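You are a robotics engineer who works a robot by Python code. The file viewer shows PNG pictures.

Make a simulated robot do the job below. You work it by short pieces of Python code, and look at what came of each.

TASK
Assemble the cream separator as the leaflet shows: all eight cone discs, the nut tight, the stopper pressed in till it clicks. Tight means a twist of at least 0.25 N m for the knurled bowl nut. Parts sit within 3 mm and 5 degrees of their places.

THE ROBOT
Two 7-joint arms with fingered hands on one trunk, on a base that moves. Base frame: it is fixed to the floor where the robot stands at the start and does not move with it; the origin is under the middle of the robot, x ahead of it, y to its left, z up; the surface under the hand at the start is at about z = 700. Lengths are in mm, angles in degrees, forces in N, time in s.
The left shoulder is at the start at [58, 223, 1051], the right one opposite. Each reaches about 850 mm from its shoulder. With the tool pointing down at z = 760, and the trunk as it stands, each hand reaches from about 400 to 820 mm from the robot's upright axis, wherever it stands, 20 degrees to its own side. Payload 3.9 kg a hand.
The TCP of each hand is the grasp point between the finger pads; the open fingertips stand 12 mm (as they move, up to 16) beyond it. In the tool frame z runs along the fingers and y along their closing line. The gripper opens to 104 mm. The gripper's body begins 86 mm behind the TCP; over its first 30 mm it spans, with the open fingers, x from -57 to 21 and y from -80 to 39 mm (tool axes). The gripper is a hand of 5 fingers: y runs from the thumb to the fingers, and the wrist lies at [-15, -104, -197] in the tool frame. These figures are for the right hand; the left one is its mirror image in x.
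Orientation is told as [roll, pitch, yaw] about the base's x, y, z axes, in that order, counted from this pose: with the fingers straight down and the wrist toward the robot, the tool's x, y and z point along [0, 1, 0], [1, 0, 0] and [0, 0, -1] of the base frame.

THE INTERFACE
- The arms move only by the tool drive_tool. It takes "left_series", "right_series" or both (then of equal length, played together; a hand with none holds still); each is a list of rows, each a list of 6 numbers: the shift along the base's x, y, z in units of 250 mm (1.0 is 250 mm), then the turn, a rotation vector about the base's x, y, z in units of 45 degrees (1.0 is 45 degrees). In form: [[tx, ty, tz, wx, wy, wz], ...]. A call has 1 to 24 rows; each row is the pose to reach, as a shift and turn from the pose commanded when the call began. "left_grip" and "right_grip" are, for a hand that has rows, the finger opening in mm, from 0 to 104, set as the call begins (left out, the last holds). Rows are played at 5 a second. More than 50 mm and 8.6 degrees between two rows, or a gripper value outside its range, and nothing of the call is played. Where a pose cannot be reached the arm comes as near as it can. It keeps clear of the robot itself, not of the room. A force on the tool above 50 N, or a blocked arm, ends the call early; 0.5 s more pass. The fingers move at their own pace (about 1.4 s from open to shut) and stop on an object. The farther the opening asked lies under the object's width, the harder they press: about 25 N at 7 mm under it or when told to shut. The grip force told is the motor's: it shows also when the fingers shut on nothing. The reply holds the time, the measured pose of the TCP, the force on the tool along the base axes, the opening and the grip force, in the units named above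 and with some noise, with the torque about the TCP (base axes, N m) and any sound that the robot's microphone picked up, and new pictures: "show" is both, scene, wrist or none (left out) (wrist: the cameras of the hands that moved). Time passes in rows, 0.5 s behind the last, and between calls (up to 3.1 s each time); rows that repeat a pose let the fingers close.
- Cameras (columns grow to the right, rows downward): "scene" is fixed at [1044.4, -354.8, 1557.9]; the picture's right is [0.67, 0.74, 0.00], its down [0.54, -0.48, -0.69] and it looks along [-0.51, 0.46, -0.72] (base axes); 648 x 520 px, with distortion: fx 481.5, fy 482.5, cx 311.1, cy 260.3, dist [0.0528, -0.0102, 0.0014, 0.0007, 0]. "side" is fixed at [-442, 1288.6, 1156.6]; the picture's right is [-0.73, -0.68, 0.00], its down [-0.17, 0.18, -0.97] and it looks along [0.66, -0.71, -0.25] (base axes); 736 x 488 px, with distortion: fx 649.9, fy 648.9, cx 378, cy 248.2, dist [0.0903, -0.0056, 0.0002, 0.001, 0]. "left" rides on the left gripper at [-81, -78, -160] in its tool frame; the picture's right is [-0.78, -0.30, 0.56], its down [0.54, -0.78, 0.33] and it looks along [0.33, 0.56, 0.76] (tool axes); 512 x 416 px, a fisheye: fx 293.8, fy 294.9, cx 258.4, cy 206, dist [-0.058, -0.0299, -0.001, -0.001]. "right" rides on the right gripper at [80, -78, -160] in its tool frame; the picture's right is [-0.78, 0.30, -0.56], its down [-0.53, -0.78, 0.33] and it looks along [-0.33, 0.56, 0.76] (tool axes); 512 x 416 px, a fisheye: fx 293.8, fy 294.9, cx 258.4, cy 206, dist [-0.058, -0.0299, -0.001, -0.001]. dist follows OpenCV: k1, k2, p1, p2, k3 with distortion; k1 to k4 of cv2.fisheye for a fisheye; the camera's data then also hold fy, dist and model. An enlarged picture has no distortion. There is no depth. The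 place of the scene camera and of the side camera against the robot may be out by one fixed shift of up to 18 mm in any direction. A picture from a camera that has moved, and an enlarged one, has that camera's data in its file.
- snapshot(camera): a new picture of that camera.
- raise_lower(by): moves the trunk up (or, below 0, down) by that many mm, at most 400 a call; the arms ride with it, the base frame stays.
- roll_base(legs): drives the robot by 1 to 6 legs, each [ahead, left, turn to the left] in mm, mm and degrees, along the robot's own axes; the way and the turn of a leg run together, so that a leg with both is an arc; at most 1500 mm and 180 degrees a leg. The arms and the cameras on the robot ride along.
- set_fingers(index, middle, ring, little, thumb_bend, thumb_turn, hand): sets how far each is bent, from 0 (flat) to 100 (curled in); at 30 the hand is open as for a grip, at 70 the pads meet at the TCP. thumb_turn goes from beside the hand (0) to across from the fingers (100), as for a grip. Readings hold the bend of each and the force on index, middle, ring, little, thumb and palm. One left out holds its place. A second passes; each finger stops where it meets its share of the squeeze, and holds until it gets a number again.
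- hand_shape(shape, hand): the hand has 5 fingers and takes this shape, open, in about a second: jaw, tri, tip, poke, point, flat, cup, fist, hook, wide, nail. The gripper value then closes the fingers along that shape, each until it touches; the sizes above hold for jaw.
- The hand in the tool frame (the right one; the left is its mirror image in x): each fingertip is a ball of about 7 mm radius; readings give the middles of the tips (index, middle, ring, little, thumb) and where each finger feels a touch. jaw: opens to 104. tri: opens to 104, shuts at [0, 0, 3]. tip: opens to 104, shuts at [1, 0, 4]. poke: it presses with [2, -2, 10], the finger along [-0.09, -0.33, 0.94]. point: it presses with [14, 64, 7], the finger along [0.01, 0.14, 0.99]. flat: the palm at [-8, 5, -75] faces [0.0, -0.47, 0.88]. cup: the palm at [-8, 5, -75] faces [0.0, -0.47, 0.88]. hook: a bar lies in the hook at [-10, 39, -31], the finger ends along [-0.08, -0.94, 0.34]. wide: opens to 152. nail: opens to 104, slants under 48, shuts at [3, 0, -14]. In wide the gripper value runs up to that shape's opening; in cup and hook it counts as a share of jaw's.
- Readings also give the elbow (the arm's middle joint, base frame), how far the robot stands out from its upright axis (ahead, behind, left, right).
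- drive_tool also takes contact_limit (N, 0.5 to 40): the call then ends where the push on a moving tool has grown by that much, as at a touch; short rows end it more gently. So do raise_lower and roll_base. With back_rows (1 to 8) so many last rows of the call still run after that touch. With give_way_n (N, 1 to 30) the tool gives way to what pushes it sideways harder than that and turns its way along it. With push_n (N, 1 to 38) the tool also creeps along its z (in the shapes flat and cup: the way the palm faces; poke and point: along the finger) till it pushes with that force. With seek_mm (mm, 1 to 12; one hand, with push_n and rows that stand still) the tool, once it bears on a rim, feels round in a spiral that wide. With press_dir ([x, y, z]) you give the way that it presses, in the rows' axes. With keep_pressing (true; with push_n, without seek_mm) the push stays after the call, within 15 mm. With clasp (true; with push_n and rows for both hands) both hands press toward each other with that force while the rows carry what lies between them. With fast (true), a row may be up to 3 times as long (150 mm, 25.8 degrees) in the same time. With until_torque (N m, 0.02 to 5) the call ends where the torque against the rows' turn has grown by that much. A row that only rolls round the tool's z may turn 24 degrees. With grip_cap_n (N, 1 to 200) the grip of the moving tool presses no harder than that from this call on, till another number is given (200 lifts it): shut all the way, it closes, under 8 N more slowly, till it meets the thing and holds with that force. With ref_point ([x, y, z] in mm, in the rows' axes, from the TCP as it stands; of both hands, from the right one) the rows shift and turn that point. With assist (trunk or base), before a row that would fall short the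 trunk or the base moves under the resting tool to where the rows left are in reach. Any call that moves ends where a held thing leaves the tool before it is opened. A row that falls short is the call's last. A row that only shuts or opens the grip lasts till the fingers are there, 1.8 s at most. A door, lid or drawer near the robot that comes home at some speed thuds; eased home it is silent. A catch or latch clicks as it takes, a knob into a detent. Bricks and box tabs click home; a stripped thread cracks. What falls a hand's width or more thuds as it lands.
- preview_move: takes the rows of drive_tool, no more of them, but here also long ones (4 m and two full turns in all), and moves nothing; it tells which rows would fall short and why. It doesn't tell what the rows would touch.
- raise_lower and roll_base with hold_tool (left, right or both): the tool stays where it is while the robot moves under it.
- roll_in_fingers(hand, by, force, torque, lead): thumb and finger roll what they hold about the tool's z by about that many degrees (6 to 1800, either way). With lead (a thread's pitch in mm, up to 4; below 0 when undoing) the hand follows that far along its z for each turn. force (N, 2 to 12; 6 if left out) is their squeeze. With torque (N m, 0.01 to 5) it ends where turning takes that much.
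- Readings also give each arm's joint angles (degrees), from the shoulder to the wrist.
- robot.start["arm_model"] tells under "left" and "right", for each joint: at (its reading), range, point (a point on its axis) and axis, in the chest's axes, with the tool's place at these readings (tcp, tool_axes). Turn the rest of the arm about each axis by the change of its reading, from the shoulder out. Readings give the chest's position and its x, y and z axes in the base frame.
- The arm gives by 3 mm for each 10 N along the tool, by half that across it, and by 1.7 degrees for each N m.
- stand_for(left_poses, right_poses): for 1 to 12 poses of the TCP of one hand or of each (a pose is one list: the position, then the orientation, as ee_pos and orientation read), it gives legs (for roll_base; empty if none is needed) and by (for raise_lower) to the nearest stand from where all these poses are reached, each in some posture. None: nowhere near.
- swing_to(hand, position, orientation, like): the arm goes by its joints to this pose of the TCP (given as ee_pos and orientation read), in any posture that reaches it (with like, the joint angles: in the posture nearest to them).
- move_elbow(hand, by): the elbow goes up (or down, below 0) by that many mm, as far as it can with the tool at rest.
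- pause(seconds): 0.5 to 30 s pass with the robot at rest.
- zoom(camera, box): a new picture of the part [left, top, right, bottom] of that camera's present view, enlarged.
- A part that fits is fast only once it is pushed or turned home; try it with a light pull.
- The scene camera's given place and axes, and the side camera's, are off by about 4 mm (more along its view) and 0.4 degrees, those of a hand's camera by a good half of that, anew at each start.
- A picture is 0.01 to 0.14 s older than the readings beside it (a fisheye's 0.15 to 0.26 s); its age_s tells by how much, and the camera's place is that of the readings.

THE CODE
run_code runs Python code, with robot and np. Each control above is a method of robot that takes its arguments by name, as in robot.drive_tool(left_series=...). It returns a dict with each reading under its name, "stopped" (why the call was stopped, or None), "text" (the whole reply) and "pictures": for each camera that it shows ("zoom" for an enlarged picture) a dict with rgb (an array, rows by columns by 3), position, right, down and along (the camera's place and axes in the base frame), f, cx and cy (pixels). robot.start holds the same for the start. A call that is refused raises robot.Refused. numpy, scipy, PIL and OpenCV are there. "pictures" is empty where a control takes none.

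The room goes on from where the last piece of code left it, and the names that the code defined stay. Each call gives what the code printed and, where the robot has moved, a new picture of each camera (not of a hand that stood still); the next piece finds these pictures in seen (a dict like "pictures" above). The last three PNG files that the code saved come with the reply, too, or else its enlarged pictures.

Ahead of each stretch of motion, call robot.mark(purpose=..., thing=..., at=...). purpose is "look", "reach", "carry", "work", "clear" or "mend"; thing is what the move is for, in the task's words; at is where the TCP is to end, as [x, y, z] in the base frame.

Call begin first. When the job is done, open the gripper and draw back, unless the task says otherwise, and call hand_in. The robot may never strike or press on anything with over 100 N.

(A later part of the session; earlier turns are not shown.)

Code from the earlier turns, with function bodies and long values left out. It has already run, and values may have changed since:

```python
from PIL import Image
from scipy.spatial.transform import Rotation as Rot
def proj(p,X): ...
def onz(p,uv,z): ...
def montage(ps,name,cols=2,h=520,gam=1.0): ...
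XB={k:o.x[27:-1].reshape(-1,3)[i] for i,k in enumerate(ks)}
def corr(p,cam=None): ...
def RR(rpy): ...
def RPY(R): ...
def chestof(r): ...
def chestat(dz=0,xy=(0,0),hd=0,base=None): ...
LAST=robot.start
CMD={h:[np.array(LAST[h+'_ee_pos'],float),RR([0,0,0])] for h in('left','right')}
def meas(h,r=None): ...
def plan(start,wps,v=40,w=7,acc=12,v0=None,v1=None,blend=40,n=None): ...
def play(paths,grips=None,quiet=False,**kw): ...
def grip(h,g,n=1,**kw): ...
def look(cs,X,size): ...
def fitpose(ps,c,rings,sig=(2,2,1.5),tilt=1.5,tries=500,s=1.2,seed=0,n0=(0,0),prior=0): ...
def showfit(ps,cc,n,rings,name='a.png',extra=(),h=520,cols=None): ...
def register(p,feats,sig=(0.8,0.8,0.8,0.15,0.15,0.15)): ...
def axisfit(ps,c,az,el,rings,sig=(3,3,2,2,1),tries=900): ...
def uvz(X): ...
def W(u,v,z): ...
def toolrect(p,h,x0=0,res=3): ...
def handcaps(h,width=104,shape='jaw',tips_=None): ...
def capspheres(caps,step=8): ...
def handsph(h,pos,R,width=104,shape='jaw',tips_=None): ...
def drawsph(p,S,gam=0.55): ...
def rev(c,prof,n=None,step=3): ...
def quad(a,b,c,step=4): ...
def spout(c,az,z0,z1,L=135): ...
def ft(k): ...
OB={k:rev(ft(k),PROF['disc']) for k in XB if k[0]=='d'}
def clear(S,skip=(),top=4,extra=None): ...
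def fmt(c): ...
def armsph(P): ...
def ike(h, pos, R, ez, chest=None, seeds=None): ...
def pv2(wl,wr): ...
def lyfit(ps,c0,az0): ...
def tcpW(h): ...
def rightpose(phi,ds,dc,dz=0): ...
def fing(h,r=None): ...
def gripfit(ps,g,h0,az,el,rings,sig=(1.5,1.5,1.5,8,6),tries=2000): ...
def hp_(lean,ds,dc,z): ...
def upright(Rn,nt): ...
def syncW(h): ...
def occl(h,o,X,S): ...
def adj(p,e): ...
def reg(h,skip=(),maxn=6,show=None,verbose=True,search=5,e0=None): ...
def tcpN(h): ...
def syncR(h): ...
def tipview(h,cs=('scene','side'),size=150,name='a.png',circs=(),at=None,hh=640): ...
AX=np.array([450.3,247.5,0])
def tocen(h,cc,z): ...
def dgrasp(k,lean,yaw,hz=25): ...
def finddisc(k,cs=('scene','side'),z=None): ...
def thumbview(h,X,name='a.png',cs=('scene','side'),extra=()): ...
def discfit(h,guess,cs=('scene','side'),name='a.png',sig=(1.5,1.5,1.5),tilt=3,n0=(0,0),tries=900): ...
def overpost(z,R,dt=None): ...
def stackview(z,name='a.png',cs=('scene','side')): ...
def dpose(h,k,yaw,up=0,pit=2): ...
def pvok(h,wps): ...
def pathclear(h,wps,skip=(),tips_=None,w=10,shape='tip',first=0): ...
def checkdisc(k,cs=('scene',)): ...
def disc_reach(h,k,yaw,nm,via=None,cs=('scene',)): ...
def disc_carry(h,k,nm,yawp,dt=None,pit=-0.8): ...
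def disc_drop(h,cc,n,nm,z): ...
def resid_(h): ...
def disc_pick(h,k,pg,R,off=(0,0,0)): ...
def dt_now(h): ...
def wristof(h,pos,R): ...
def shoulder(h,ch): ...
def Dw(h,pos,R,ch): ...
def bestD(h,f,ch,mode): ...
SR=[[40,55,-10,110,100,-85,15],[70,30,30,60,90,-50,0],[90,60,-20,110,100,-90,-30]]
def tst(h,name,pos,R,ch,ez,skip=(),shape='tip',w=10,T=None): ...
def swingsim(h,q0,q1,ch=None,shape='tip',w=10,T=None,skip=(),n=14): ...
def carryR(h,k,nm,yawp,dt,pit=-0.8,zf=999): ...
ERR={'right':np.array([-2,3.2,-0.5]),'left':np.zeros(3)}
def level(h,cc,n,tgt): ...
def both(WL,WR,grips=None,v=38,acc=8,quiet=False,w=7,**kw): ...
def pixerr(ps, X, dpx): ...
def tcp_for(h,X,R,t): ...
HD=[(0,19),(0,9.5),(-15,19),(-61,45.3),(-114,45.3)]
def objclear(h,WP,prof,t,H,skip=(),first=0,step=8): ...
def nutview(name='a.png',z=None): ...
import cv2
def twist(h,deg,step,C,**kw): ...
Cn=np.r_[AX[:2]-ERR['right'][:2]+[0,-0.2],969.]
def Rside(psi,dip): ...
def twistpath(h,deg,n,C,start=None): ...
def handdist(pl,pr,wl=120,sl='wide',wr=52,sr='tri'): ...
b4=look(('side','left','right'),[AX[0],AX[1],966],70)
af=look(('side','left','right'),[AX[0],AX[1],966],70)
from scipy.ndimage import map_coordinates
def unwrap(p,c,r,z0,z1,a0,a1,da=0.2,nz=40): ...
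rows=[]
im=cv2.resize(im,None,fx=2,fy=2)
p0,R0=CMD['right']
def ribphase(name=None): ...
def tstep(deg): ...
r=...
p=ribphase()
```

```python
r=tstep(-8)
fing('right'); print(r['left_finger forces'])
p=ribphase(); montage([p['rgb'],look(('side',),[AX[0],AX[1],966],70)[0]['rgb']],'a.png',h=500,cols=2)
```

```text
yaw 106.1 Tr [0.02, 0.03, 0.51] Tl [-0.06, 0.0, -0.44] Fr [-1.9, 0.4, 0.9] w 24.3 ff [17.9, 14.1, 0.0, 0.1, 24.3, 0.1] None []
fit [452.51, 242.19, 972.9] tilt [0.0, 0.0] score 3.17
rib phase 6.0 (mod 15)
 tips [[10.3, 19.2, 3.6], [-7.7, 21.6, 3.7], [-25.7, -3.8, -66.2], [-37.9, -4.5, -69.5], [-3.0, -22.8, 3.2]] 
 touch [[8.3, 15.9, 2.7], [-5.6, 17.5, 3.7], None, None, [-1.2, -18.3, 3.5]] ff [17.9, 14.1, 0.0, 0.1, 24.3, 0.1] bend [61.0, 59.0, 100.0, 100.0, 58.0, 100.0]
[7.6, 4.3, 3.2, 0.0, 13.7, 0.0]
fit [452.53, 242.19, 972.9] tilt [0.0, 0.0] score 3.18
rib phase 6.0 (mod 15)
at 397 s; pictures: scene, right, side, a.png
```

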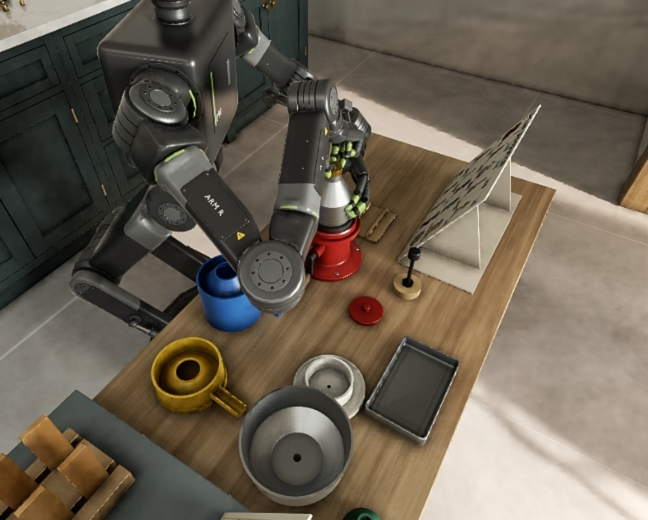

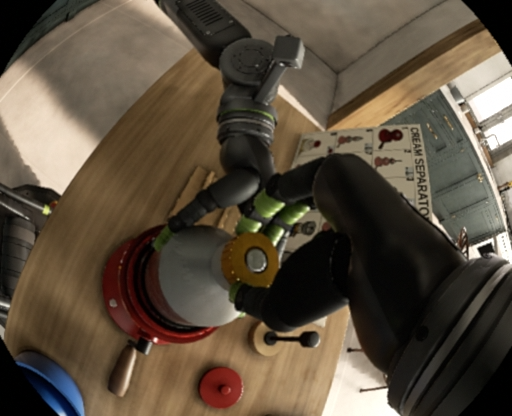

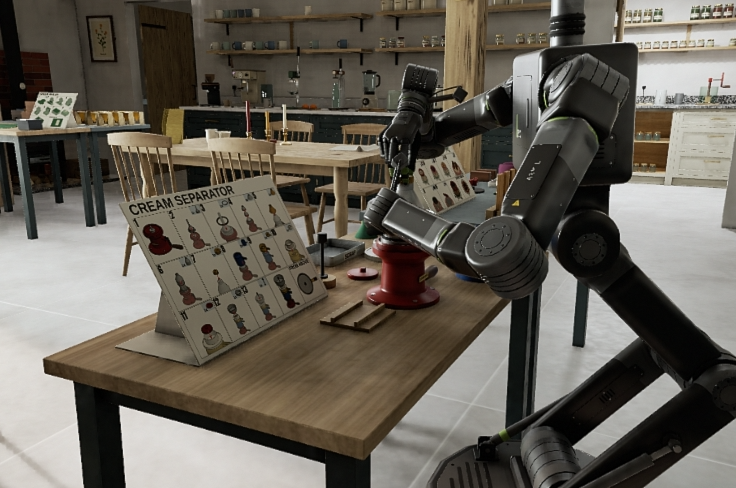

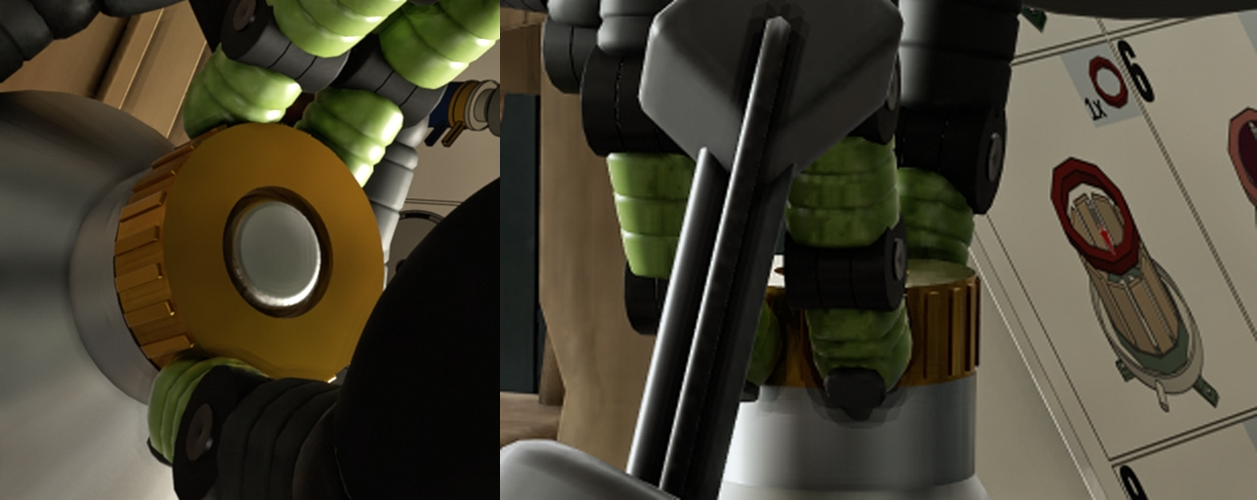

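```python
robot.mark(purpose='clear',thing='knurled bowl nut',at=[float(x) for x in meas('right')[0]+[0,0,60]])
r=grip('right',60,1,quiet=True); print(r['right_wrist_torque'],r['left_wrist_torque']); ribphase()
CH0=chestof(LAST); rx=np.array(LAST['robot x, y, heading']); Rz0=Rot.from_euler('z',-rx[2],degrees=True).as_matrix()
CHB=(Rz0@(CH0[0]-[rx[0],rx[1],0]),Rz0@CH0[1])
def stand(x,y,th,dz=0): return chestat(dz,(x,y),th,CHB)
SH={h:shoulder(h,CHB) for h in('left','right')}; WT={h:wristof(h,np.zeros(3),np.eye(3)) for h in('left','right')}
def wr(h,X,yaw): return np.array(X,float)+RR([0,0,yaw])@WT[h]
def tankw(c,z,face):
    n=np.array([-np.sin(np.radians(face)),np.cos(np.radians(face)),0]); c=np.array([c[0],c[1],z])
    return wr('left',c+90*n,face-90),wr('right',c-90*n,face+90)
FA=range(-50,71,10); TWp={f:tankw(XB['tank'],778,f) for f in FA}; TWq={f:tankw(AX,1100,f) for f in FA}
res=[]
for u in range(120,231,20):
  for v in range(-130,61,20):
    for th in range(-20,36,5):
        b=W(u,v,0); Rz=Rot.from_euler('z',th,degrees=True).as_matrix(); sl=Rz@SH['left']+b; sr=Rz@SH['right']+b
        def mg(w,s): d=np.linalg.norm(w-s); return min(612-d,(d-215)*0.6)
        pk=max((min(mg(TWp[f][0],sl),mg(TWp[f][1],sr)),f) for f in FA if abs(f-th)<=45)
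        pl_=max((min(mg(TWq[f][0],sl),mg(TWq[f][1],sr)),f) for f in FA if abs(f-th)<=35)
        az=np.degrees(np.arctan2(*(np.array(AX[:2])-sr[:2])[::-1]))
        o=[mg(wr('right',[AX[0],AX[1],1225],az),sr),mg(wr('right',[AX[0],AX[1],1090],az-45),sr),mg(wr('right',XB['blue'],az+45),sr),mg(wr('right',XB['cham'],15),sr)]
        st=max(mg(wr('right',XB['stopper'],55),sr),mg(wr('left',XB['stopper'],30),sl))
        res.append((min([pk[0],pl_[0],st]+o),u,v,th,b[:2].round(),pk,pl_,np.round(o),round(st)))
res.sort(key=lambda t:-t[0])
for x in res[:14]: print(round(x[0]),x[1:4],x[4],np.round(x[5]),np.round(x[6]),x[7],x[8])
```

```text
[-0.01, 0.0, 0.05] [-0.04, -0.12, -0.03]
fit [453.31, 242.72, 972.9] tilt [0.0, 0.0] score 3.49
rib phase 7.0 (mod 15)
-7 (220, -10, 0) [214.  54.] [  3. -30.] [  0. -30.] [ -7. 101.  86.  -4.] 96
-10 (220, -70, 20) [231.  -4.] [-10. -10.] [ 24. -10.] [ -7. 101.  73.  70.] 35
-10 (220, -30, 5) [219.  34.] [  5. -20.] [  9. -30.] [-10.  97.  83.  15.] 83
-10 (220, -90, 25) [237. -23.] [ -9. -10.] [ 34. -10.] [-10.  97.  73.  87.] 20
-10 (220, -50, 15) [225.  15.] [-10. -10.] [ 20. -20.] [ -3. 105.  73.  52.] 50
-10 (220, 10, 0) [208.  73.] [-10. -20.] [  1. -30.] [  6. 114.  81.  -6.] 90
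-10 (220, -10, 5) [214.  54.] [-10. -20.] [  9. -30.] [  3. 112.  77.  14.] 78
-11 (220, -30, 10) [219.  34.] [-11. -20.] [ 11. -20.] [  0. 108.  74.  34.] 64
-14 (220, -110, 30) [242. -42.] [ -8. -10.] [40.  0.] [-14.  93.  75. 103.] 4
-14 (220, -50, 10) [225.  15.] [  4. -10.] [ 11. -20.] [-14.  93.  81.  34.] 69
-17 (220, -130, 35) [248. -61.] [-8.  0.] [52.  0.] [-17.  90.  77. 118.] -13
-18 (220, -70, 15) [231.  -4.] [  4. -10.] [ 21. -20.] [-18.  89.  81.  52.] 54
-20 (220, -30, 0) [219.  34.] [ 13. -40.] [  1. -30.] [-20.  87.  91.  -3.] 102
-20 (220, -110, 35) [242. -42.] [-20. -10.] [50.  0.] [ -1. 107.  67. 120.] -14
at 399 s; pictures: scene, right, side, 832_zoom.png
```

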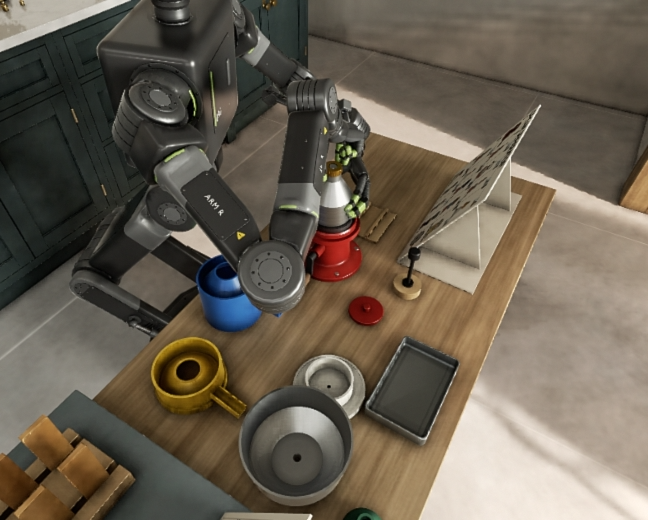

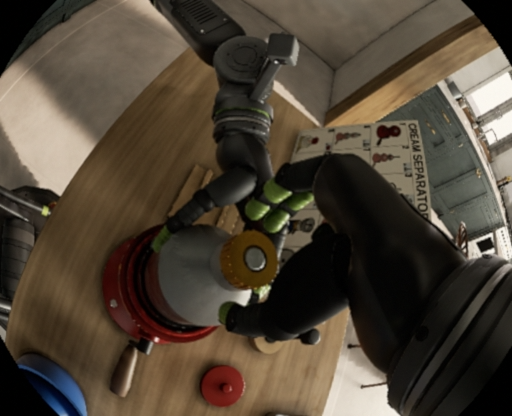

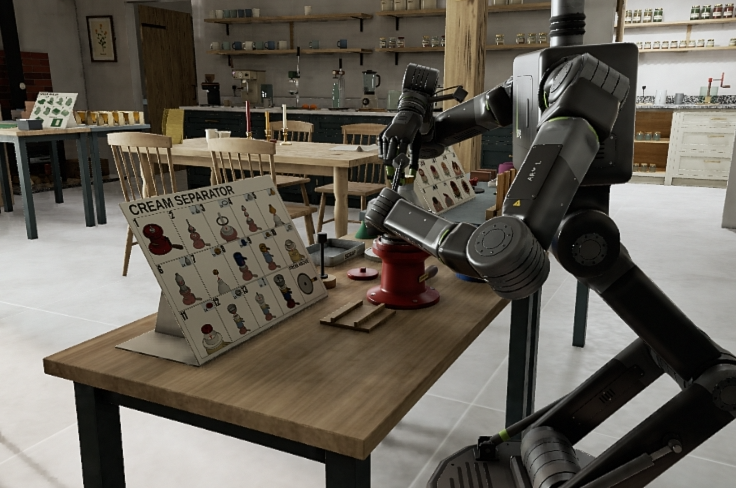

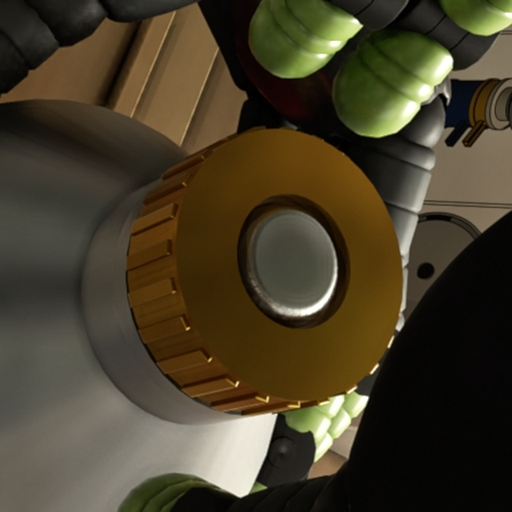

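```python
b=W(190,-80,0); C1=(b[0],b[1],25); ch=stand(*C1); print(C1,shoulder('left',ch).round(),shoulder('right',ch).round())
OB0=dict(OB)
def T_(h,nm,pos,R,ez,skip=(),shape='tri',w=40): return tst(h,nm,pos,R,ch,ez,skip,shape,w)
for y in(130,150): T_('right','blue %d'%y,XB['blue']-[0,0,20],RR([0,0,y]),1050,['blue','bspout'],'wide',150)
for y in(40,60): T_('right','bl top %d'%y,[AX[0],AX[1],1085],RR([0,0,y]),1150,[],'wide',130); T_('right','bl down %d'%y,[AX[0],AX[1],912],RR([0,0,y]),1050,['stack'],'wide',130)
for y in(125,146): T_('right','yel %d'%y,XB['yellow']-[0,0,20],RR([0,0,y]),1050,['yellow','yspout'],'wide',150)
for y in(0,20,45,70,100): T_('right','cham %d'%y,XB['cham']-[0,0,12],RR([0,0,y]),1030,['cham'],'tri',104)
for y in(55,): T_('right','float %d'%y,XB['float'],RR([0,0,y]),1000,['float'],'tip',35)
def tankposes(c,z,face,lean,rr=90.0):
    f=np.array([np.cos(np.radians(face)),np.sin(np.radians(face)),0]); n=np.array([-f[1],f[0],0]); c=np.array([c[0],c[1],z])
    Q=Rot.from_rotvec(-n*np.radians(lean)).as_matrix()
    return (c+rr*n,Q@RR([0,0,face-90])),(c-rr*n,Q@RR([0,0,face+90]))
for f,l in((10,15),(20,15),(0,20)):
    L,R_=tankposes(XB['tank'],778,f,l); T_('left','tank %d %d'%(f,l),*L,1080,['tank']); T_('right','tank %d %d'%(f,l),*R_,1050,['tank'])
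for f,l in((0,15),(15,15)):
    L,R_=tankposes(AX,1110,f,l); T_('left','tk top %d %d'%(f,l),*L,1150); T_('right','tk top %d %d'%(f,l),*R_,1150)
OB['stack']=rev([AX[0],AX[1],820],[(69,0),(69,190),(92,220),(92,281)])
for y in(80,100): T_('right','stopper %d'%y,XB['stopper']-[0,0,8],RR([0,0,y]),1030,['stopper'])
for y in(60,80): T_('right','st top %d'%y,[AX[0],AX[1],1232],RR([0,0,y]),1220)
OB=dict(OB0)
```

```text
(np.float64(204.9751156085868), np.float64(-22.027300816179924), 25) [ 136.  190. 1149.] [ 325. -214. 1147.]
  blue 130 right err 0.0 [77, 12, -109, 120, 94, -102, -126] elbow [ 627. -130. 1050.] | arm stack:107 base:118 | hand yellow:72 crank:84
  blue 150 right err 48.1 [-29, -20, -41, 129, -75, -112, 101] elbow [ 136. -165.  884.] | arm table:111 stack:162 | hand yellow:60 table:95
  bl top 40 right err 0.0 [92, -8, -61, 71, 114, -101, -61] elbow [ 589.  -19. 1150.] | arm stack:249 base:256 | hand stack:122 base:127
  bl down 40 right err 0.0 [75, -4, -73, 76, 102, -91, -70] elbow [ 589.  -44. 1050.] | arm base:125 blue:188 | hand base:11 housing:77
  bl top 60 right err 0.0 [95, -14, -64, 61, 118, -112, -80] elbow [ 567.    8. 1166.] | arm stack:240 base:246 | hand stack:122 base:127
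  bl down 60 right err 0.0 [74, -11, -70, 66, 100, -105, -88] elbow [ 563.  -10. 1050.] | arm base:115 blue:179 | hand base:12 housing:77
  yel 125 right err 0.0 [69, 51, -111, 127, 70, -102, -150] elbow [ 607. -352. 1050.] | arm blue:92 bspout:126 | hand table:41 blue:64
  yel 146 right err 42.2 [26, 60, -67, 133, 39, -112, 169] elbow [ 511. -431.  986.] | arm blue:102 bspout:150 | hand table:41 blue:45
  cham 0 right err 0.0 [64, 40, -81, 71, 111, -69, -90] elbow [ 618. -293. 1022.] | arm tank:95 tray:175 | hand tank:-5 table:21
  cham 20 right err 0.0 [69, 34, -86, 61, 113, -81, -109] elbow [ 629. -253. 1030.] | arm tank:95 tray:167 | hand tank:8 table:21
  cham 45 right err 0.0 [71, 26, -88, 53, 107, -94, -129] elbow [ 632. -206. 1030.] | arm tank:107 tray:161 | hand tray:21 table:21
  cham 70 right err 0.0 [71, 20, -90, 50, 98, -103, -148] elbow [ 629. -173. 1030.] | arm tank:122 tray:161 | hand tray:18 table:21
  cham 100 right err 0.0 [72, 18, -92, 56, 85, -108, -168] elbow [ 627. -160. 1030.] | arm tank:137 tray:161 | hand tank:21 table:21
  float 55 right err 3.9 [71, -17, -90, 7, 104, -97, -141] elbow [ 534.   11. 1031.] | arm stopper:104 leaflet:137 | hand table:12 stopper:54
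  tank 10 15 left  err 54.3 [61, -20, -90, 61, 10, -86, 116] elbow [421. 180. 986.] | arm stack:-15 base:-5 | hand cham:27 tray:58
  tank 10 15 right err 0.0 [53, -20, 59, 84, -79, -93, 100] elbow [508. -22. 954.] | arm blue:70 bspout:98 | hand table:60 yspout:115
  tank 20 15 left  err 68.5 [60, -20, -90, 64, 12, -93, 124] elbow [419. 179. 984.] | arm stack:-15 base:-4 | hand cham:25 table:63
  tank 20 15 right err 0.0 [53, 51, -58, 84, 52, -110, 169] elbow [ 586. -363. 1014.] | arm yellow:214 cham:223 | hand table:60 green:118
  tank 0 20 left  err 37.6 [59, -20, -90, 59, 3, -78, 112] elbow [417. 178. 980.] | arm stack:-13 base:-3 | hand cham:33 tray:54
  tank 0 20 right err 0.0 [62, 57, -75, 90, 67, -104, -162] elbow [ 591. -380. 1050.] | arm cham:221 yspout:230 | hand table:58 yspout:99
  tk top 0 15 left  err 7.1 [92, 60, -51, 141, 69, -110, 90] elbow [ 181.  515. 1156.] | arm stack:283 base:290 | hand stack:134 base:139
  tk top 0 15 right err 0.0 [117, -6, -85, 82, 136, -112, -100] elbow [ 570.  -40. 1280.] | arm stack:299 base:301 | hand stack:143 base:148
  tk top 15 15 left  err 16.3 [119, 57, -80, 141, 79, -112, 113] elbow [ 179.  503. 1238.] | arm stack:292 base:297 | hand stack:134 base:139
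  tk top 15 15 right err 0.0 [124, -6, -93, 81, 137, -112, -122] elbow [ 554.  -46. 1313.] | arm stack:303 base:303 | hand stack:143 base:148
  stopper 80 right err 73.5 [82, -20, -90, 20, 101, -100, -148] elbow [ 537.   30. 1089.] | arm stack:45 leaflet:93 | hand leaflet:3 stack:74
  stopper 100 right err 79.3 [82, -20, -90, 25, 92, -104, -163] elbow [ 537.   30. 1089.] | arm stack:31 leaflet:93 | hand leaflet:4 stack:81
  st top 60 right err 10.8 [129, -16, -93, 41, 161, -112, -94] elbow [ 508.  -10. 1328.] | arm stack:213 blue:319 | hand stack:135 base:249
  st top 80 right err 37.4 [142, -18, -117, 47, 0, 112, 57] elbow [ 466.  -18. 1370.] | arm stack:248 blue:319 | hand stack:135 base:249
at 399 s; pictures: none, as the robot has not moved
```

```python
R0=np.array([[0,1,0],[1,0,0],[0,0,-1.]])
print(RPY(CMD['right'][1]),RPY(CMD['left'][1]),LAST['right_orientation'],LAST['left_orientation'])
def suite(C1,dz=0):
    global ch,OB
    ch=stand(*C1,dz); print(np.round(C1),shoulder('left',ch).round(),shoulder('right',ch).round())
    for y in(130,150): T_('right','blue %d'%y,XB['blue']-[0,0,20],RR([0,0,y]),1050,['blue','bspout'],'wide',150)
    for y in(40,60): T_('right','bl top %d'%y,[AX[0],AX[1],1085],RR([0,0,y]),1150,[],'wide',130); T_('right','bl down %d'%y,[AX[0],AX[1],912],RR([0,0,y]),1050,['stack'],'wide',130)
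    for y in(125,146): T_('right','yel %d'%y,XB['yellow']-[0,0,20],RR([0,0,y]),1050,['yellow','yspout'],'wide',150)
    for y in(0,20,45,70,100): T_('right','cham %d'%y,XB['cham']-[0,0,12],RR([0,0,y]),1030,['cham'],'tri',104)
    for y in(55,): T_('right','float %d'%y,XB['float'],RR([0,0,y]),1000,['float'],'tip',35)
    OB['stack']=rev([AX[0],AX[1],820],[(69,0),(69,160),(46,160),(46,195)])
    for f,l in((10,15),(20,15),(0,20)):
        L,R_=tankposes(XB['tank'],778,f,l); T_('left','tank %d %d'%(f,l),*L,1130,['tank']); T_('right','tank %d %d'%(f,l),*R_,1050,['tank'])
    for f,l in((0,15),(15,15)):
        L,R_=tankposes(AX,1110,f,l); T_('left','tk top %d %d'%(f,l),*L,1150); T_('right','tk top %d %d'%(f,l),*R_,1150)
    OB['stack']=rev([AX[0],AX[1],820],[(69,0),(69,190),(92,220),(92,281)])
    for y in(80,100): T_('right','stopper %d'%y,XB['stopper']-[0,0,8],RR([0,0,y]),1030,['stopper'])
    for y in(60,80): T_('right','st top %d'%y,[AX[0],AX[1],1232],RR([0,0,y]),1220)
    OB=dict(OB0)
suite(C1)
```

```text
[ -0.2   0.2 105. ] [-70.   0.   5.] [0.0, 0.1, 105.3] [-69.9, -0.3, 5.0]
[205. -22.  25.] [ 136.  190. 1149.] [ 325. -214. 1147.]
  blue 130 right err 0.0 [66, 56, -100, 137, 70, -46, -26] elbow [ 595. -374. 1050.] | arm yellow:193 tank:219 | hand yellow:61 table:96
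  blue 150 right err 0.0 [69, 50, -100, 132, 87, -53, -51] elbow [ 611. -344. 1050.] | arm yellow:199 tank:208 | hand yellow:73 table:96
  bl top 40 right err 0.0 [98, -7, -68, 106, 61, -112, 87] elbow [ 591.  -24. 1180.] | arm stack:259 base:265 | hand stack:122 base:127
  bl down 40 right err 0.0 [76, -4, -85, 111, 38, -105, 89] elbow [ 588.  -43. 1050.] | arm base:125 blue:188 | hand base:11 housing:77
  bl top 60 right err 0.0 [92, -3, -64, 109, 61, -104, 66] elbow [ 605.  -42. 1150.] | arm stack:260 base:267 | hand stack:122 base:127
  bl down 60 right err 0.0 [76, 2, -84, 114, 40, -91, 71] elbow [ 606.  -75. 1050.] | arm base:127 tank:197 | hand base:11 housing:77
  yel 125 right err 0.0 [-18, 74, -14, 121, 96, -58, -81] elbow [ 443. -505. 1050.] | arm tank:151 table:191 | hand blue:37 table:41
  yel 146 right err 0.0 [12, 75, -43, 118, 98, -67, -95] elbow [ 484. -484. 1050.] | arm tank:128 table:191 | hand blue:30 table:41
  cham 0 right err 0.0 [58, 42, -87, 107, 21, -82, 99] elbow [ 602. -309. 1000.] | arm bspout:114 blue:127 | hand tank:3 tray:17
  cham 20 right err 0.0 [64, 48, -94, 109, 23, -65, 86] elbow [ 607. -335. 1030.] | arm tank:118 bspout:126 | hand tank:4 tray:17
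  cham 45 right err 0.0 [60, 53, -88, 106, 32, -46, 54] elbow [ 592. -364. 1030.] | arm tank:100 bspout:153 | hand tank:13 tray:20
  cham 70 right err 0.0 [59, 54, -83, 99, 63, -35, 5] elbow [ 589. -370. 1030.] | arm tank:94 yspout:160 | hand tank:14 table:22
  cham 100 right err 0.0 [62, 50, -83, 87, 100, -45, -53] elbow [ 601. -347. 1030.] | arm tank:101 yspout:178 | hand tank:-8 table:22
  float 55 right err 0.0 [65, 22, -95, 93, 30, -53, 60] elbow [ 618. -193. 1000.] | arm bspout:111 stack:114 | hand table:12 stack:29
  tank 10 15 left  err 0.1 [78, -20, -104, 37, 115, -40, -67] elbow [ 452.  195. 1062.] | arm stack:-24 base:29 | hand cham:23 tray:64
  tank 10 15 right err 0.0 [28, 72, -38, 85, 111, -54, -90] elbow [ 511. -467. 1050.] | arm table:230 yellow:263 | hand table:65 yspout:122
  tank 20 15 left  err 0.0 [87, -19, -121, 51, 116, -25, -41] elbow [ 460.  209. 1102.] | arm stack:16 base:62 | hand cham:24 table:65
  tank 20 15 right err 0.0 [42, 69, -51, 75, 116, -63, -103] elbow [ 536. -446. 1050.] | arm table:230 green:272 | hand table:65 green:124
  tank 0 20 left  err 7.4 [72, -20, -90, 33, 106, -46, -84] elbow [ 446.  191. 1040.] | arm stack:-44 base:12 | hand cham:29 tray:53
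  tank 0 20 right err 0.0 [4, 74, -18, 97, 100, -41, -76] elbow [ 476. -489. 1050.] | arm table:226 yellow:237 | hand table:64 yspout:112
  tk top 0 15 left  err 0.0 [90, 63, -55, 107, 128, -92, -66] elbow [ 164.  517. 1150.] | arm stack:243 base:299 | hand stack:84 base:136
  tk top 0 15 right err 0.0 [92, 6, -54, 126, 71, -106, 39] elbow [ 630.  -93. 1150.] | arm stack:269 tank:288 | hand stack:84 base:136
  tk top 15 15 left  err 0.0 [88, 70, -52, 117, 124, -85, -51] elbow [ 121.  518. 1150.] | arm stack:250 base:306 | hand stack:84 base:136
  tk top 15 15 right err 0.0 [92, 15, -55, 123, 79, -92, 19] elbow [ 645. -139. 1150.] | arm stack:281 tank:285 | hand stack:84 base:136
  stopper 80 right err 0.0 [72, 5, -80, 69, 62, -52, 9] elbow [ 607.  -94. 1030.] | arm stack:65 base:151 | hand stack:4 leaflet:13
  stopper 100 right err 0.0 [72, 3, -76, 59, 80, -55, -26] elbow [ 601.  -81. 1030.] | arm stack:97 leaflet:155 | hand leaflet:9 stack:37
  st top 60 right err 0.0 [108, -9, -49, 92, 71, -112, 58] elbow [ 576.  -25. 1243.] | arm stack:180 blue:318 | hand stack:135 base:249
  st top 80 right err 0.0 [104, -8, -45, 91, 75, -106, 38] elbow [ 586.  -28. 1220.] | arm stack:174 blue:312 | hand stack:135 base:249
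at 399 s; pictures: none, as the robot has not moved
```

```python
SLT=[[90,-10,-120,60,116,-30,-40],[110,0,-130,80,120,-50,-30]]
OB['stack']=rev([AX[0],AX[1],820],[(69,0),(69,160),(46,160),(46,195),(0,195)])
sp=np.array([np.cos(np.radians(-73.3)),np.sin(np.radians(-73.3)),0])
OB['spouts']=np.array([np.r_[AX[:2],z]+sp*t+np.array([-sp[1],sp[0],0])*s for z in(900,965) for t in range(65,140,5) for s in(-14,0,14)])
for k in('blue','yellow','cham','float','bspout','yspout'): OB.pop(k)
for st in[(190,-80,25),(200,-105,22),(210,-120,20),(210,-120,10),(210,-120,0)]:
    b=W(st[0],st[1],0); ch=stand(b[0],b[1],st[2]); print(st,shoulder('left',ch).round(),shoulder('right',ch).round())
    for f,l in((15,15),(30,20),(40,20)):
        L,R_=tankposes(XB['tank'],778,f,l)
        q,e,P=ike('left',L[0],L[1],1170,ch,SLT); q2,e2,P2=ike('right',R_[0],R_[1],1080,ch,SR)
        print('  ',f,l,'L',round(e,1),np.round(q).astype(int).tolist(),P[3].round(),fmt(clear(armsph(P),['tank'],2)),'| R',round(e2,1),np.round(q2).astype(int).tolist())
OB=dict(OB0)
```

```text
(190, -80, 25) [ 136.  190. 1149.] [ 325. -214. 1147.]
   15 15 L 0.0 [85, -20, -121, 45, 129, -29, -59] [ 460.  201. 1097.] stack:10 spouts:54 | R 0.0 [52, 74, -69, 80, 123, -53, -100]
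   30 20 L 0.0 [92, -20, -127, 64, 71, -21, 17] [ 463.  203. 1129.] stack:42 spouts:54 | R 0.0 [61, 68, -77, 69, 130, -62, -121]
   40 20 L 0.0 [89, -20, -122, 67, 54, -33, 37] [ 462.  202. 1116.] stack:29 spouts:48 | R 0.0 [70, 62, -89, 58, 135, -70, -132]
(200, -105, 22) [ 164.  172. 1149.] [ 332. -241. 1147.]
   15 15 L 0.0 [97, -17, -138, 59, 161, -16, -72] [ 491.  190. 1152.] stack:67 spouts:89 | R 0.0 [57, 70, -73, 83, 119, -51, -95]
   30 20 L 0.0 [100, -17, -136, 74, 52, -16, 47] [ 491.  186. 1170.] spouts:77 stack:85 | R 0.0 [66, 65, -83, 73, 129, -58, -117]
   40 20 L 0.0 [100, -19, -134, 78, 46, -27, 62] [ 491.  175. 1170.] spouts:79 stack:87 | R 0.0 [72, 58, -90, 62, 133, -67, -128]
(210, -120, 20) [ 185.  162. 1149.] [ 339. -256. 1147.]
   15 15 L 0.0 [98, -11, -136, 68, 150, -12, -63] [ 511.  202. 1162.] stack:78 spouts:98 | R 0.0 [59, 68, -76, 86, 117, -49, -91]
   30 20 L 0.0 [100, -11, -134, 81, 43, -20, 52] [ 510.  200. 1170.] spouts:80 stack:86 | R 0.0 [66, 63, -82, 76, 126, -57, -114]
   40 20 L 0.0 [100, -13, -132, 84, 40, -31, 65] [ 512.  186. 1170.] spouts:81 stack:88 | R 0.0 [68, 56, -82, 65, 127, -68, -123]
(210, -120, 10) [ 223.  168. 1149.] [ 302. -271. 1147.]
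   15 15 L 0.0 [100, 2, -135, 79, 106, -9, -21] [ 546.  225. 1170.] stack:92 spouts:113 | R 0.0 [73, 53, -90, 76, 121, -51, -95]
   30 20 L 0.0 [99, 1, -133, 90, 35, -27, 60] [ 547.  218. 1170.] spouts:88 stack:93 | R 0.0 [78, 46, -97, 64, 133, -59, -119]
   40 20 L 0.0 [99, -2, -132, 93, 35, -38, 70] [ 550.  199. 1170.] spouts:87 stack:96 | R 0.0 [79, 39, -98, 51, 136, -69, -130]
(210, -120, 0) [ 262.  167. 1149.] [ 263. -279. 1147.]
   15 15 L 0.0 [100, 17, -133, 89, 63, -12, 20] [ 580.  247. 1170.] stack:94 spouts:124 | R 0.0 [74, 36, -88, 64, 119, -57, -98]
   30 20 L 0.0 [100, 13, -133, 99, 28, -34, 65] [ 584.  229. 1170.] stack:95 spouts:97 | R 0.0 [81, 28, -103, 49, 139, -64, -124]
   40 20 L 0.0 [99, 9, -132, 101, 30, -45, 75] [ 587.  206. 1170.] stack:96 spouts:96 | R 0.0 [79, 17, -101, 28, 139, -79, -137]
at 399 s; pictures: none, as the robot has not moved
```

```python
SR+=[[95,-5,-65,105,65,-100,50],[70,50,-100,130,90,-55,-60]]
for st in[(210,-115,20),(195,-110,22)]:
    b=W(st[0],st[1],0); ch=stand(b[0],b[1],st[2]); print(st,b.round(),shoulder('left',ch).round(),shoulder('right',ch).round())
    for y in(160,175): T_('right','blue %d'%y,XB['blue']-[0,0,20],RR([0,0,y]),1080,['blue','bspout'],'wide',150)
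    for y in(70,85): T_('right','bl top %d'%y,[AX[0],AX[1],1085],RR([0,0,y]),1130,[],'wide',130); T_('right','bl down %d'%y,[AX[0],AX[1],912],RR([0,0,y]),1030,['stack'],'wide',130)
    for y in(150,165): T_('right','yel %d'%y,XB['yellow']-[0,0,20],RR([0,0,y]),1080,['yellow','yspout','blue'],'wide',150)
    OB['stack']=rev([AX[0],AX[1],820],[(69,0),(69,190),(92,220),(92,281)])
    for y in(90,105): T_('right','stopper %d'%y,XB['stopper']-[0,0,8],RR([0,0,y]),1030,['stopper'])
    for y in(80,95): T_('right','st top %d'%y,[AX[0],AX[1],1232],RR([0,0,y]),1220)
    for f,l in((10,20),(25,20)):
        L,R_=tankposes(AX,1110,f,l); T_('left','tk top %d %d'%(f,l),*L,1180); T_('right','tk top %d %d'%(f,l),*R_,1150)
    OB=dict(OB0)
```

```text
(210, -115, 20) [234. -50.   0.] [ 184.  167. 1149.] [ 337. -252. 1147.]
  blue 160 right err 0.0 [81, 32, -112, 126, 95, -49, -56] elbow [ 654. -302. 1080.] | arm yellow:204 tank:208 | hand yellow:83 table:96
  blue 175 right err 0.0 [81, 27, -111, 122, 103, -57, -71] elbow [ 657. -275. 1078.] | arm stack:205 tank:208 | hand table:96 yellow:100
  bl top 70 right err 0.0 [88, -14, -62, 102, 58, -100, 53] elbow [ 599.  -55. 1130.] | arm stack:259 base:266 | hand stack:122 base:127
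  bl down 70 right err 0.0 [72, -7, -82, 107, 40, -86, 56] elbow [ 600.  -93. 1030.] | arm base:127 tank:179 | hand base:11 housing:77
  bl top 85 right err 0.0 [88, -10, -61, 101, 65, -92, 38] elbow [ 610.  -70. 1130.] | arm stack:265 blue:272 | hand stack:122 base:127
  bl down 85 right err 0.0 [72, -4, -80, 106, 48, -77, 39] elbow [ 608. -108. 1030.] | arm base:127 tank:175 | hand base:11 housing:77
  yel 150 right err 0.0 [66, 68, -103, 120, 101, -57, -91] elbow [ 554. -488. 1077.] | arm tank:125 table:191 | hand table:41 bspout:91
  yel 165 right err 0.0 [72, 63, -108, 118, 102, -63, -100] elbow [ 578. -464. 1079.] | arm tank:115 table:191 | hand table:41 tank:94
  stopper 90 right err 0.0 [71, -8, -78, 55, 70, -53, -11] elbow [ 597.  -88. 1030.] | arm stack:82 leaflet:163 | hand leaflet:9 stack:19
  stopper 105 right err 0.0 [70, -12, -71, 45, 80, -59, -38] elbow [ 584.  -69. 1030.] | arm stack:101 leaflet:151 | hand leaflet:11 stack:45
  st top 80 right err 0.0 [105, -18, -45, 84, 71, -104, 36] elbow [ 576.  -40. 1224.] | arm stack:182 blue:323 | hand stack:135 base:249
  st top 95 right err 0.0 [104, -17, -44, 81, 78, -100, 21] elbow [ 583.  -46. 1220.] | arm stack:187 blue:322 | hand stack:135 base:249
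  tk top 10 20 left  err 0.0 [165, 87, -132, 119, 134, -81, -69] elbow [  93.  481. 1175.] | arm stack:143 base:273 | hand stack:19 base:135
  tk top 10 20 right err 0.0 [92, -1, -57, 120, 68, -99, 25] elbow [ 637. -118. 1150.] | arm stack:179 tank:286 | hand stack:19 base:136
  tk top 25 20 left  err 0.0 [67, 98, -32, 129, 130, -74, -54] elbow [  49.  465. 1180.] | arm stack:142 base:273 | hand stack:19 base:135
  tk top 25 20 right err 0.0 [92, 6, -58, 116, 77, -87, 5] elbow [ 651. -155. 1150.] | arm stack:185 tank:285 | hand stack:19 base:136
(195, -110, 22) [218. -49.   0.] [ 160.  166. 1149.] [ 328. -247. 1147.]
  blue 160 right err 0.0 [81, 35, -111, 125, 97, -50, -58] elbow [ 644. -307. 1080.] | arm yellow:204 tank:209 | hand yellow:83 table:96
  blue 175 right err 0.0 [81, 30, -110, 121, 103, -58, -73] elbow [ 648. -279. 1079.] | arm stack:205 tank:210 | hand table:96 yellow:100
  bl top 70 right err 0.0 [88, -10, -61, 102, 58, -100, 52] elbow [ 596.  -58. 1130.] | arm stack:259 blue:266 | hand stack:122 base:127
  bl down 70 right err 0.0 [72, -3, -80, 107, 41, -86, 55] elbow [ 595.  -96. 1030.] | arm base:127 blue:179 | hand base:11 housing:77
  bl top 85 right err 0.0 [89, -7, -61, 101, 66, -92, 37] elbow [ 606.  -73. 1130.] | arm stack:266 blue:271 | hand stack:122 base:127
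  bl down 85 right err 0.0 [72, -1, -79, 106, 49, -77, 38] elbow [ 603. -111. 1030.] | arm base:127 tank:177 | hand base:11 housing:77
  yel 150 right err 0.0 [64, 70, -100, 118, 103, -58, -93] elbow [ 545. -484. 1080.] | arm tank:125 table:191 | hand table:41 bspout:91
  yel 165 right err 0.0 [68, 65, -103, 117, 103, -65, -102] elbow [ 565. -463. 1076.] | arm tank:115 table:191 | hand table:41 tank:94
  stopper 90 right err 0.0 [71, -5, -77, 55, 71, -53, -13] elbow [ 589.  -87. 1030.] | arm stack:82 leaflet:163 | hand leaflet:9 stack:19
  stopper 105 right err 0.0 [71, -10, -69, 44, 80, -59, -40] elbow [ 576.  -66. 1030.] | arm stack:100 leaflet:151 | hand leaflet:11 stack:45
  st top 80 right err 0.0 [104, -16, -44, 84, 70, -105, 35] elbow [ 571.  -39. 1220.] | arm stack:177 base:320 | hand stack:135 base:249
  st top 95 right err 0.0 [104, -14, -45, 81, 79, -99, 21] elbow [ 579.  -48. 1220.] | arm stack:187 blue:321 | hand stack:135 base:249
  tk top 10 20 left  err 0.0 [122, 82, -91, 116, 132, -80, -68] elbow [  91.  485. 1180.] | arm stack:165 base:292 | hand stack:19 base:135
  tk top 10 20 right err 0.0 [92, 3, -57, 121, 69, -98, 24] elbow [ 632. -123. 1150.] | arm stack:180 tank:287 | hand stack:19 base:136
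  tk top 25 20 left  err 0.0 [167, 88, -132, 126, 126, -75, -51] elbow [  56.  476. 1172.] | arm stack:165 base:292 | hand stack:19 base:135
  tk top 25 20 right err 0.0 [92, 10, -58, 116, 78, -86, 4] elbow [ 645. -160. 1150.] | arm stack:185 tank:286 | hand stack:19 base:136
at 399 s; pictures: none, as the robot has not moved
```

```python
ps=corr(dict(robot.start['pictures']['scene'],cam='scene',model='radial') if 'cam' not in robot.start['pictures']['scene'] else robot.start['pictures']['scene'],'scene')
for px in[(103,335),(104,345),(118,372),(112,303),(140,275),(175,265)]: print(px,onz(ps,px,190).round(),onz(ps,px,100).round())
sd=corr(dict(robot.start['pictures']['side'],cam='side',model='radial'),'side')
for px in[(513,477),(579,346)]: print('leg foot',px,uvz(onz(sd,px,0)).round(),onz(sd,px,0).round())
b=W(205,-113,0); C1=(b[0],b[1],21); print(C1)
rx=np.array(LAST['robot x, y, heading'])
def carried(p,R,fr,to):
    Q=Rot.from_euler('z',to[2]-fr[2],degrees=True).as_matrix(); return Q@(np.array(p,float)-[fr[0],fr[1],0])+[to[0],to[1],0],Q@R
plp,Rlp=carried([400,470,1130],RR([0,0,-25]),C1,rx); print(plp,RPY(Rlp))
pl,Rl=CMD['left']; pr,Rr=CMD['right']
WL=[(pl-Rl[:,2]*130+[0,0,8],Rl,60),(plp,Rlp)]
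WR=[(pr+[0,0,45],Rr,20),(np.array([465,185,1030]),RR([0,0,135]))]
print(carried(*WR[-1],rx,C1)[0]); pv2(WL,WR)
PL=plan(CMD['left'],WL,v=36,acc=8); PR=plan(CMD['right'],WR,v=36,acc=8,n=len(PL))
print([int(handdist(a,b,124,'wide',60)) for a,b in zip(PL,PR)],pathclear('left',WL,[],None,w=124,shape='wide'),pathclear('right',WR,[],None,w=60,shape='tri'))
```

```text
(103, 335) [-140. -224.  190.] [-218. -216.  100.]
(104, 345) [-100. -239.  190.] [-175. -233.  100.]
(118, 372) [  25. -252.  190.] [ -42. -246.  100.]
(112, 303) [-249. -139.  190.] [-333. -126.  100.]
(140, 275) [-305.   -0.  190.] [-393.   22.  100.]
(175, 265) [-262.  125.  190.] [-348.  155.  100.]
leg foot (513, 477) [ 357. -404.    0.] [ 458. -284.    0.]
leg foot (579, 346) [  358. -1553.     0.] [  789. -1385.     0.]
(np.float64(228.82535018630702), np.float64(-49.325035348329635), 21)
[ 158.8  624.9 1130. ] [ 0.   0.  -4.7]
[ 534.6  -48.8 1030. ]
every row is in reach
left fingertips at the last pose, as now bent (base frame): [[205.0, 616.0, 1124.0], [206.0, 633.0, 1126.0], [206.0, 649.0, 1129.0], [207.0, 665.0, 1143.0], [112.0, 629.0, 1125.0]]
right fingertips at the last pose, as now bent (base frame): [[432.0, 204.0, 1026.0], [444.0, 216.0, 1026.0], [488.0, 197.0, 1086.0], [497.0, 205.0, 1093.0], [492.0, 158.0, 1027.0]]
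[44, 54, 66, 82, 93, 107, 120, 133, 153, 176, 202, 231, 261, 292, 323, 354, 381, 401, 414, 421] (14.5, 'stack', 0) (8.6, 'stack', 0)
at 399 s; pictures: scene, side
```

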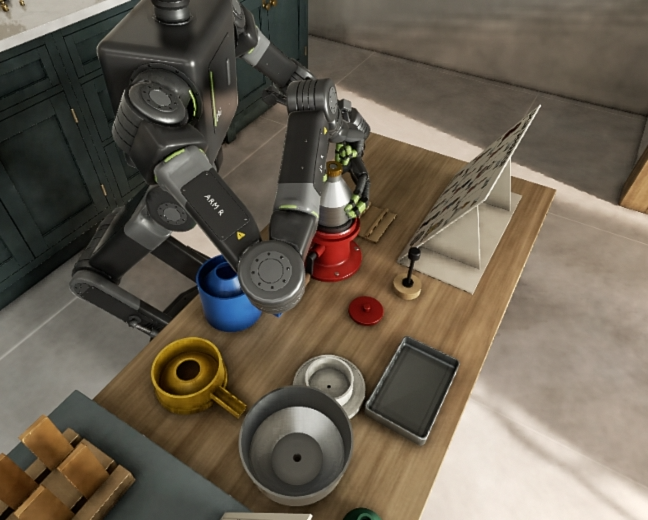

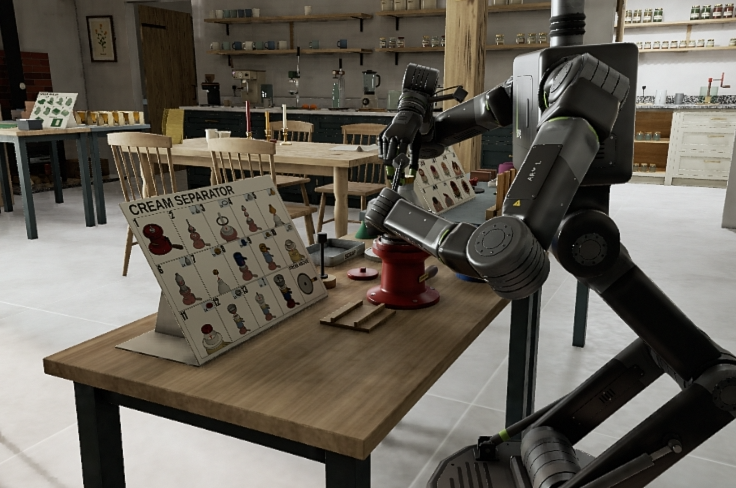

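```python
b=W(200,-90,0); C1=(b[0],b[1],17)
plp,Rlp=carried([400,470,1130],RR([0,0,-25]),C1,rx)
WL=[(pl-Rl[:,2]*130+[0,0,8],Rl,60),(plp,Rlp)]
WR=[(pr+[0,0,45],Rr,20),(np.array([440,190,1030]),RR([0,0,150]))]
print(plp,carried(*WR[-1],rx,C1)[0]); pv2(WL,WR)
robot.mark(purpose='clear',thing='hood',at=[float(x) for x in plp])
r=grip('left',124,2,quiet=True); print(r['left_grip_width'],r['left_finger forces'])
r=both(WL,WR,None,v=38); assert not r['stopped']
ps=look(('scene','side'),[AX[0],AX[1],905],190); c2,n2=fitpose(ps,[AX[0],AX[1],958.9],HD[2:],sig=(1,1,1),tilt=0.7,tries=300); showfit(ps,c2,n2,HD,'a.png',cols=2,h=500)
```

```text
[ 139.6  608.1 1130. ] [ 501.8  -34.7 1030. ]
every row is in reach
left fingertips at the last pose, as now bent (base frame): [[187.0, 602.0, 1124.0], [186.0, 619.0, 1126.0], [185.0, 635.0, 1129.0], [185.0, 651.0, 1143.0], [93.0, 609.0, 1125.0]]
right fingertips at the last pose, as now bent (base frame): [[403.0, 200.0, 1026.0], [412.0, 215.0, 1026.0], [459.0, 208.0, 1086.0], [465.0, 218.0, 1093.0], [473.0, 171.0, 1027.0]]
124.2 [0.0, 0.0, 0.1, 0.0, 0.0, 0.0]
t=405.3 stopped=None
 left pos [138.0, 609.1, 1131.4] rpy [-0.2, 0.1, -0.6] (cmd [ 139.6  608.1 1130. ] [-0.   0.  -0.7]) F [0.5, -0.1, -0.5] T [-0.02, 0.02, -0.02] w 124.2 gf 0.0
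   ff [0.0, 0.0, 0.1, 0.0, 0.0, 0.1] q [55.5, 104.8, -26.0, 108.0, 126.0, -79.8, -28.1] elbow [-197.1, 470.6, 1206.7]
 right pos [440.6, 190.0, 1030.4] rpy [0.1, 0.1, 150.2] (cmd [ 440.  190. 1030.] [  0.   0. 150.]) F [1.2, 0.6, -0.2] T [0.01, 0.0, 0.0] w 60.2 gf 0.0
   ff [0.1, 0.0, 0.0, 0.0, 0.0, 0.1] q [67.4, 39.9, -41.1, 129.9, 109.4, -92.3, -20.6] elbow [658.4, -60.9, 1047.5]
 chest [168.3, 71.5, 1149.0] ["left joints allow a turn about the tool's z of: [40.0, -200.0]", "right joints allow a turn about the tool's z of: [40.0, -170.0]"]
fit [450.39, 247.76, 959.19] tilt [-0.38, 0.53] score 1.81
at 405 s; pictures: scene, right, left, side, a.png
```

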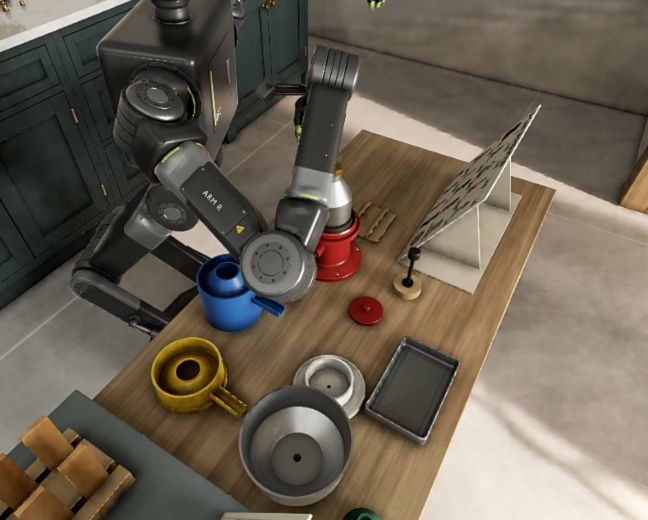

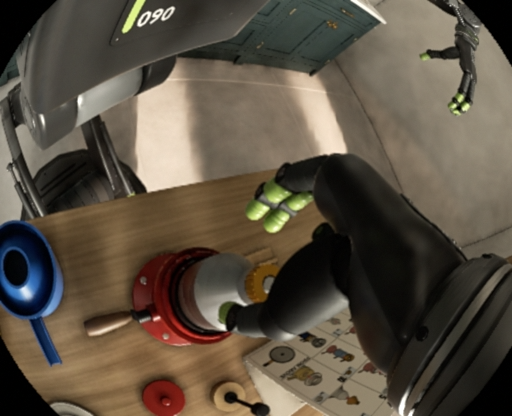

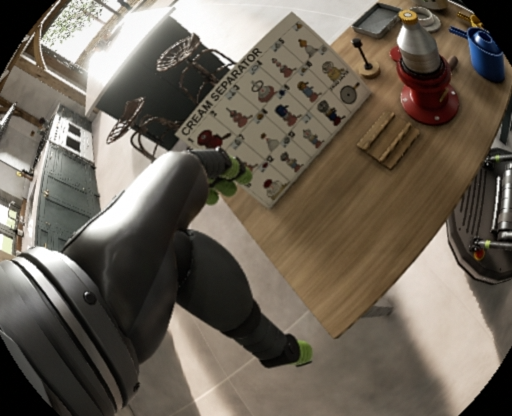

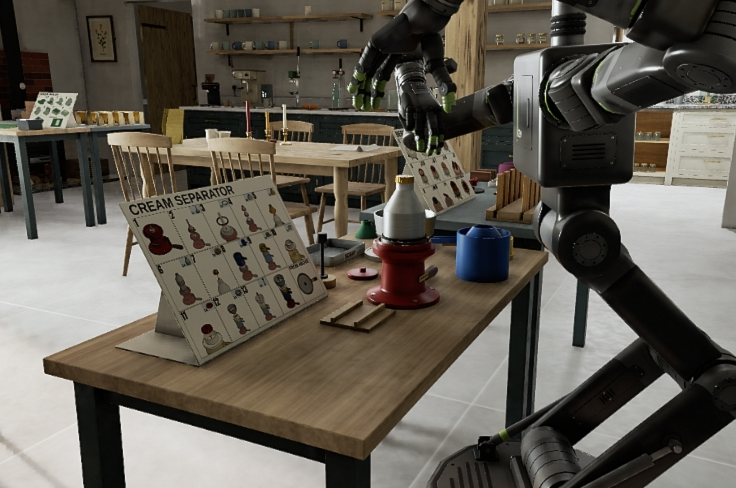

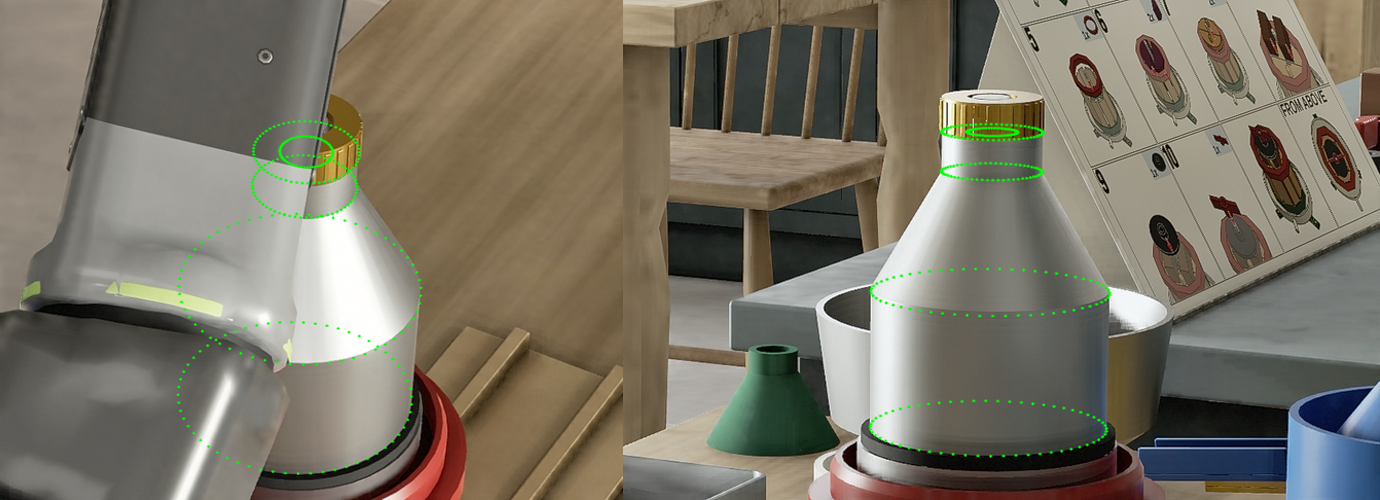

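```python
BL=[(0,64.3),(0,60.8),(13.9,26.2),(13.9,22.7),(-110.7,64.3)]; YL=[(0,65),(0,61.3),(-55.5,69),(-41.5,69)]
pb=look(('scene','side'),XB['blue']+[30,10,-45],240); cbl,_=fitpose(pb,XB['blue'],BL[:4],sig=(1,1,0.5),tilt=0,tries=100)
py=look(('scene',),XB['yellow']+[30,8,-25],240); cyl,_=fitpose(py,XB['yellow'],YL[:2],sig=(1,1,0),tilt=0,tries=100)
def spoutlines(p,img,c,az,z0,z1,r0,r1,hw,col=(255,0,255)):
    d=np.array([np.cos(np.radians(az)),np.sin(np.radians(az)),0]); s=np.array([-d[1],d[0],0]); img=np.ascontiguousarray(img)
    for z in(z0,z1):
        for sg in(-1,1):
            for t in np.arange(r0,r1+1,3):
                u=proj(p,np.array([c[0],c[1],z])+d*t+s*sg*hw)[0]; cv2.circle(img,(int(round(u[0])),int(round(u[1]))),1,col,-1)
    return img
montage([pb[0]['rgb'],py[0]['rgb'],pb[1]['rgb']],'a.png',h=500,cols=3)
```

```text
fit [423.75, -20.88, 811.04] tilt [0.0, 0.0] score 4.71
fit [516.79, -187.97, 756.51] tilt [0.0, 0.0] score 4.27
at 405 s; pictures: none, as the robot has not moved
```

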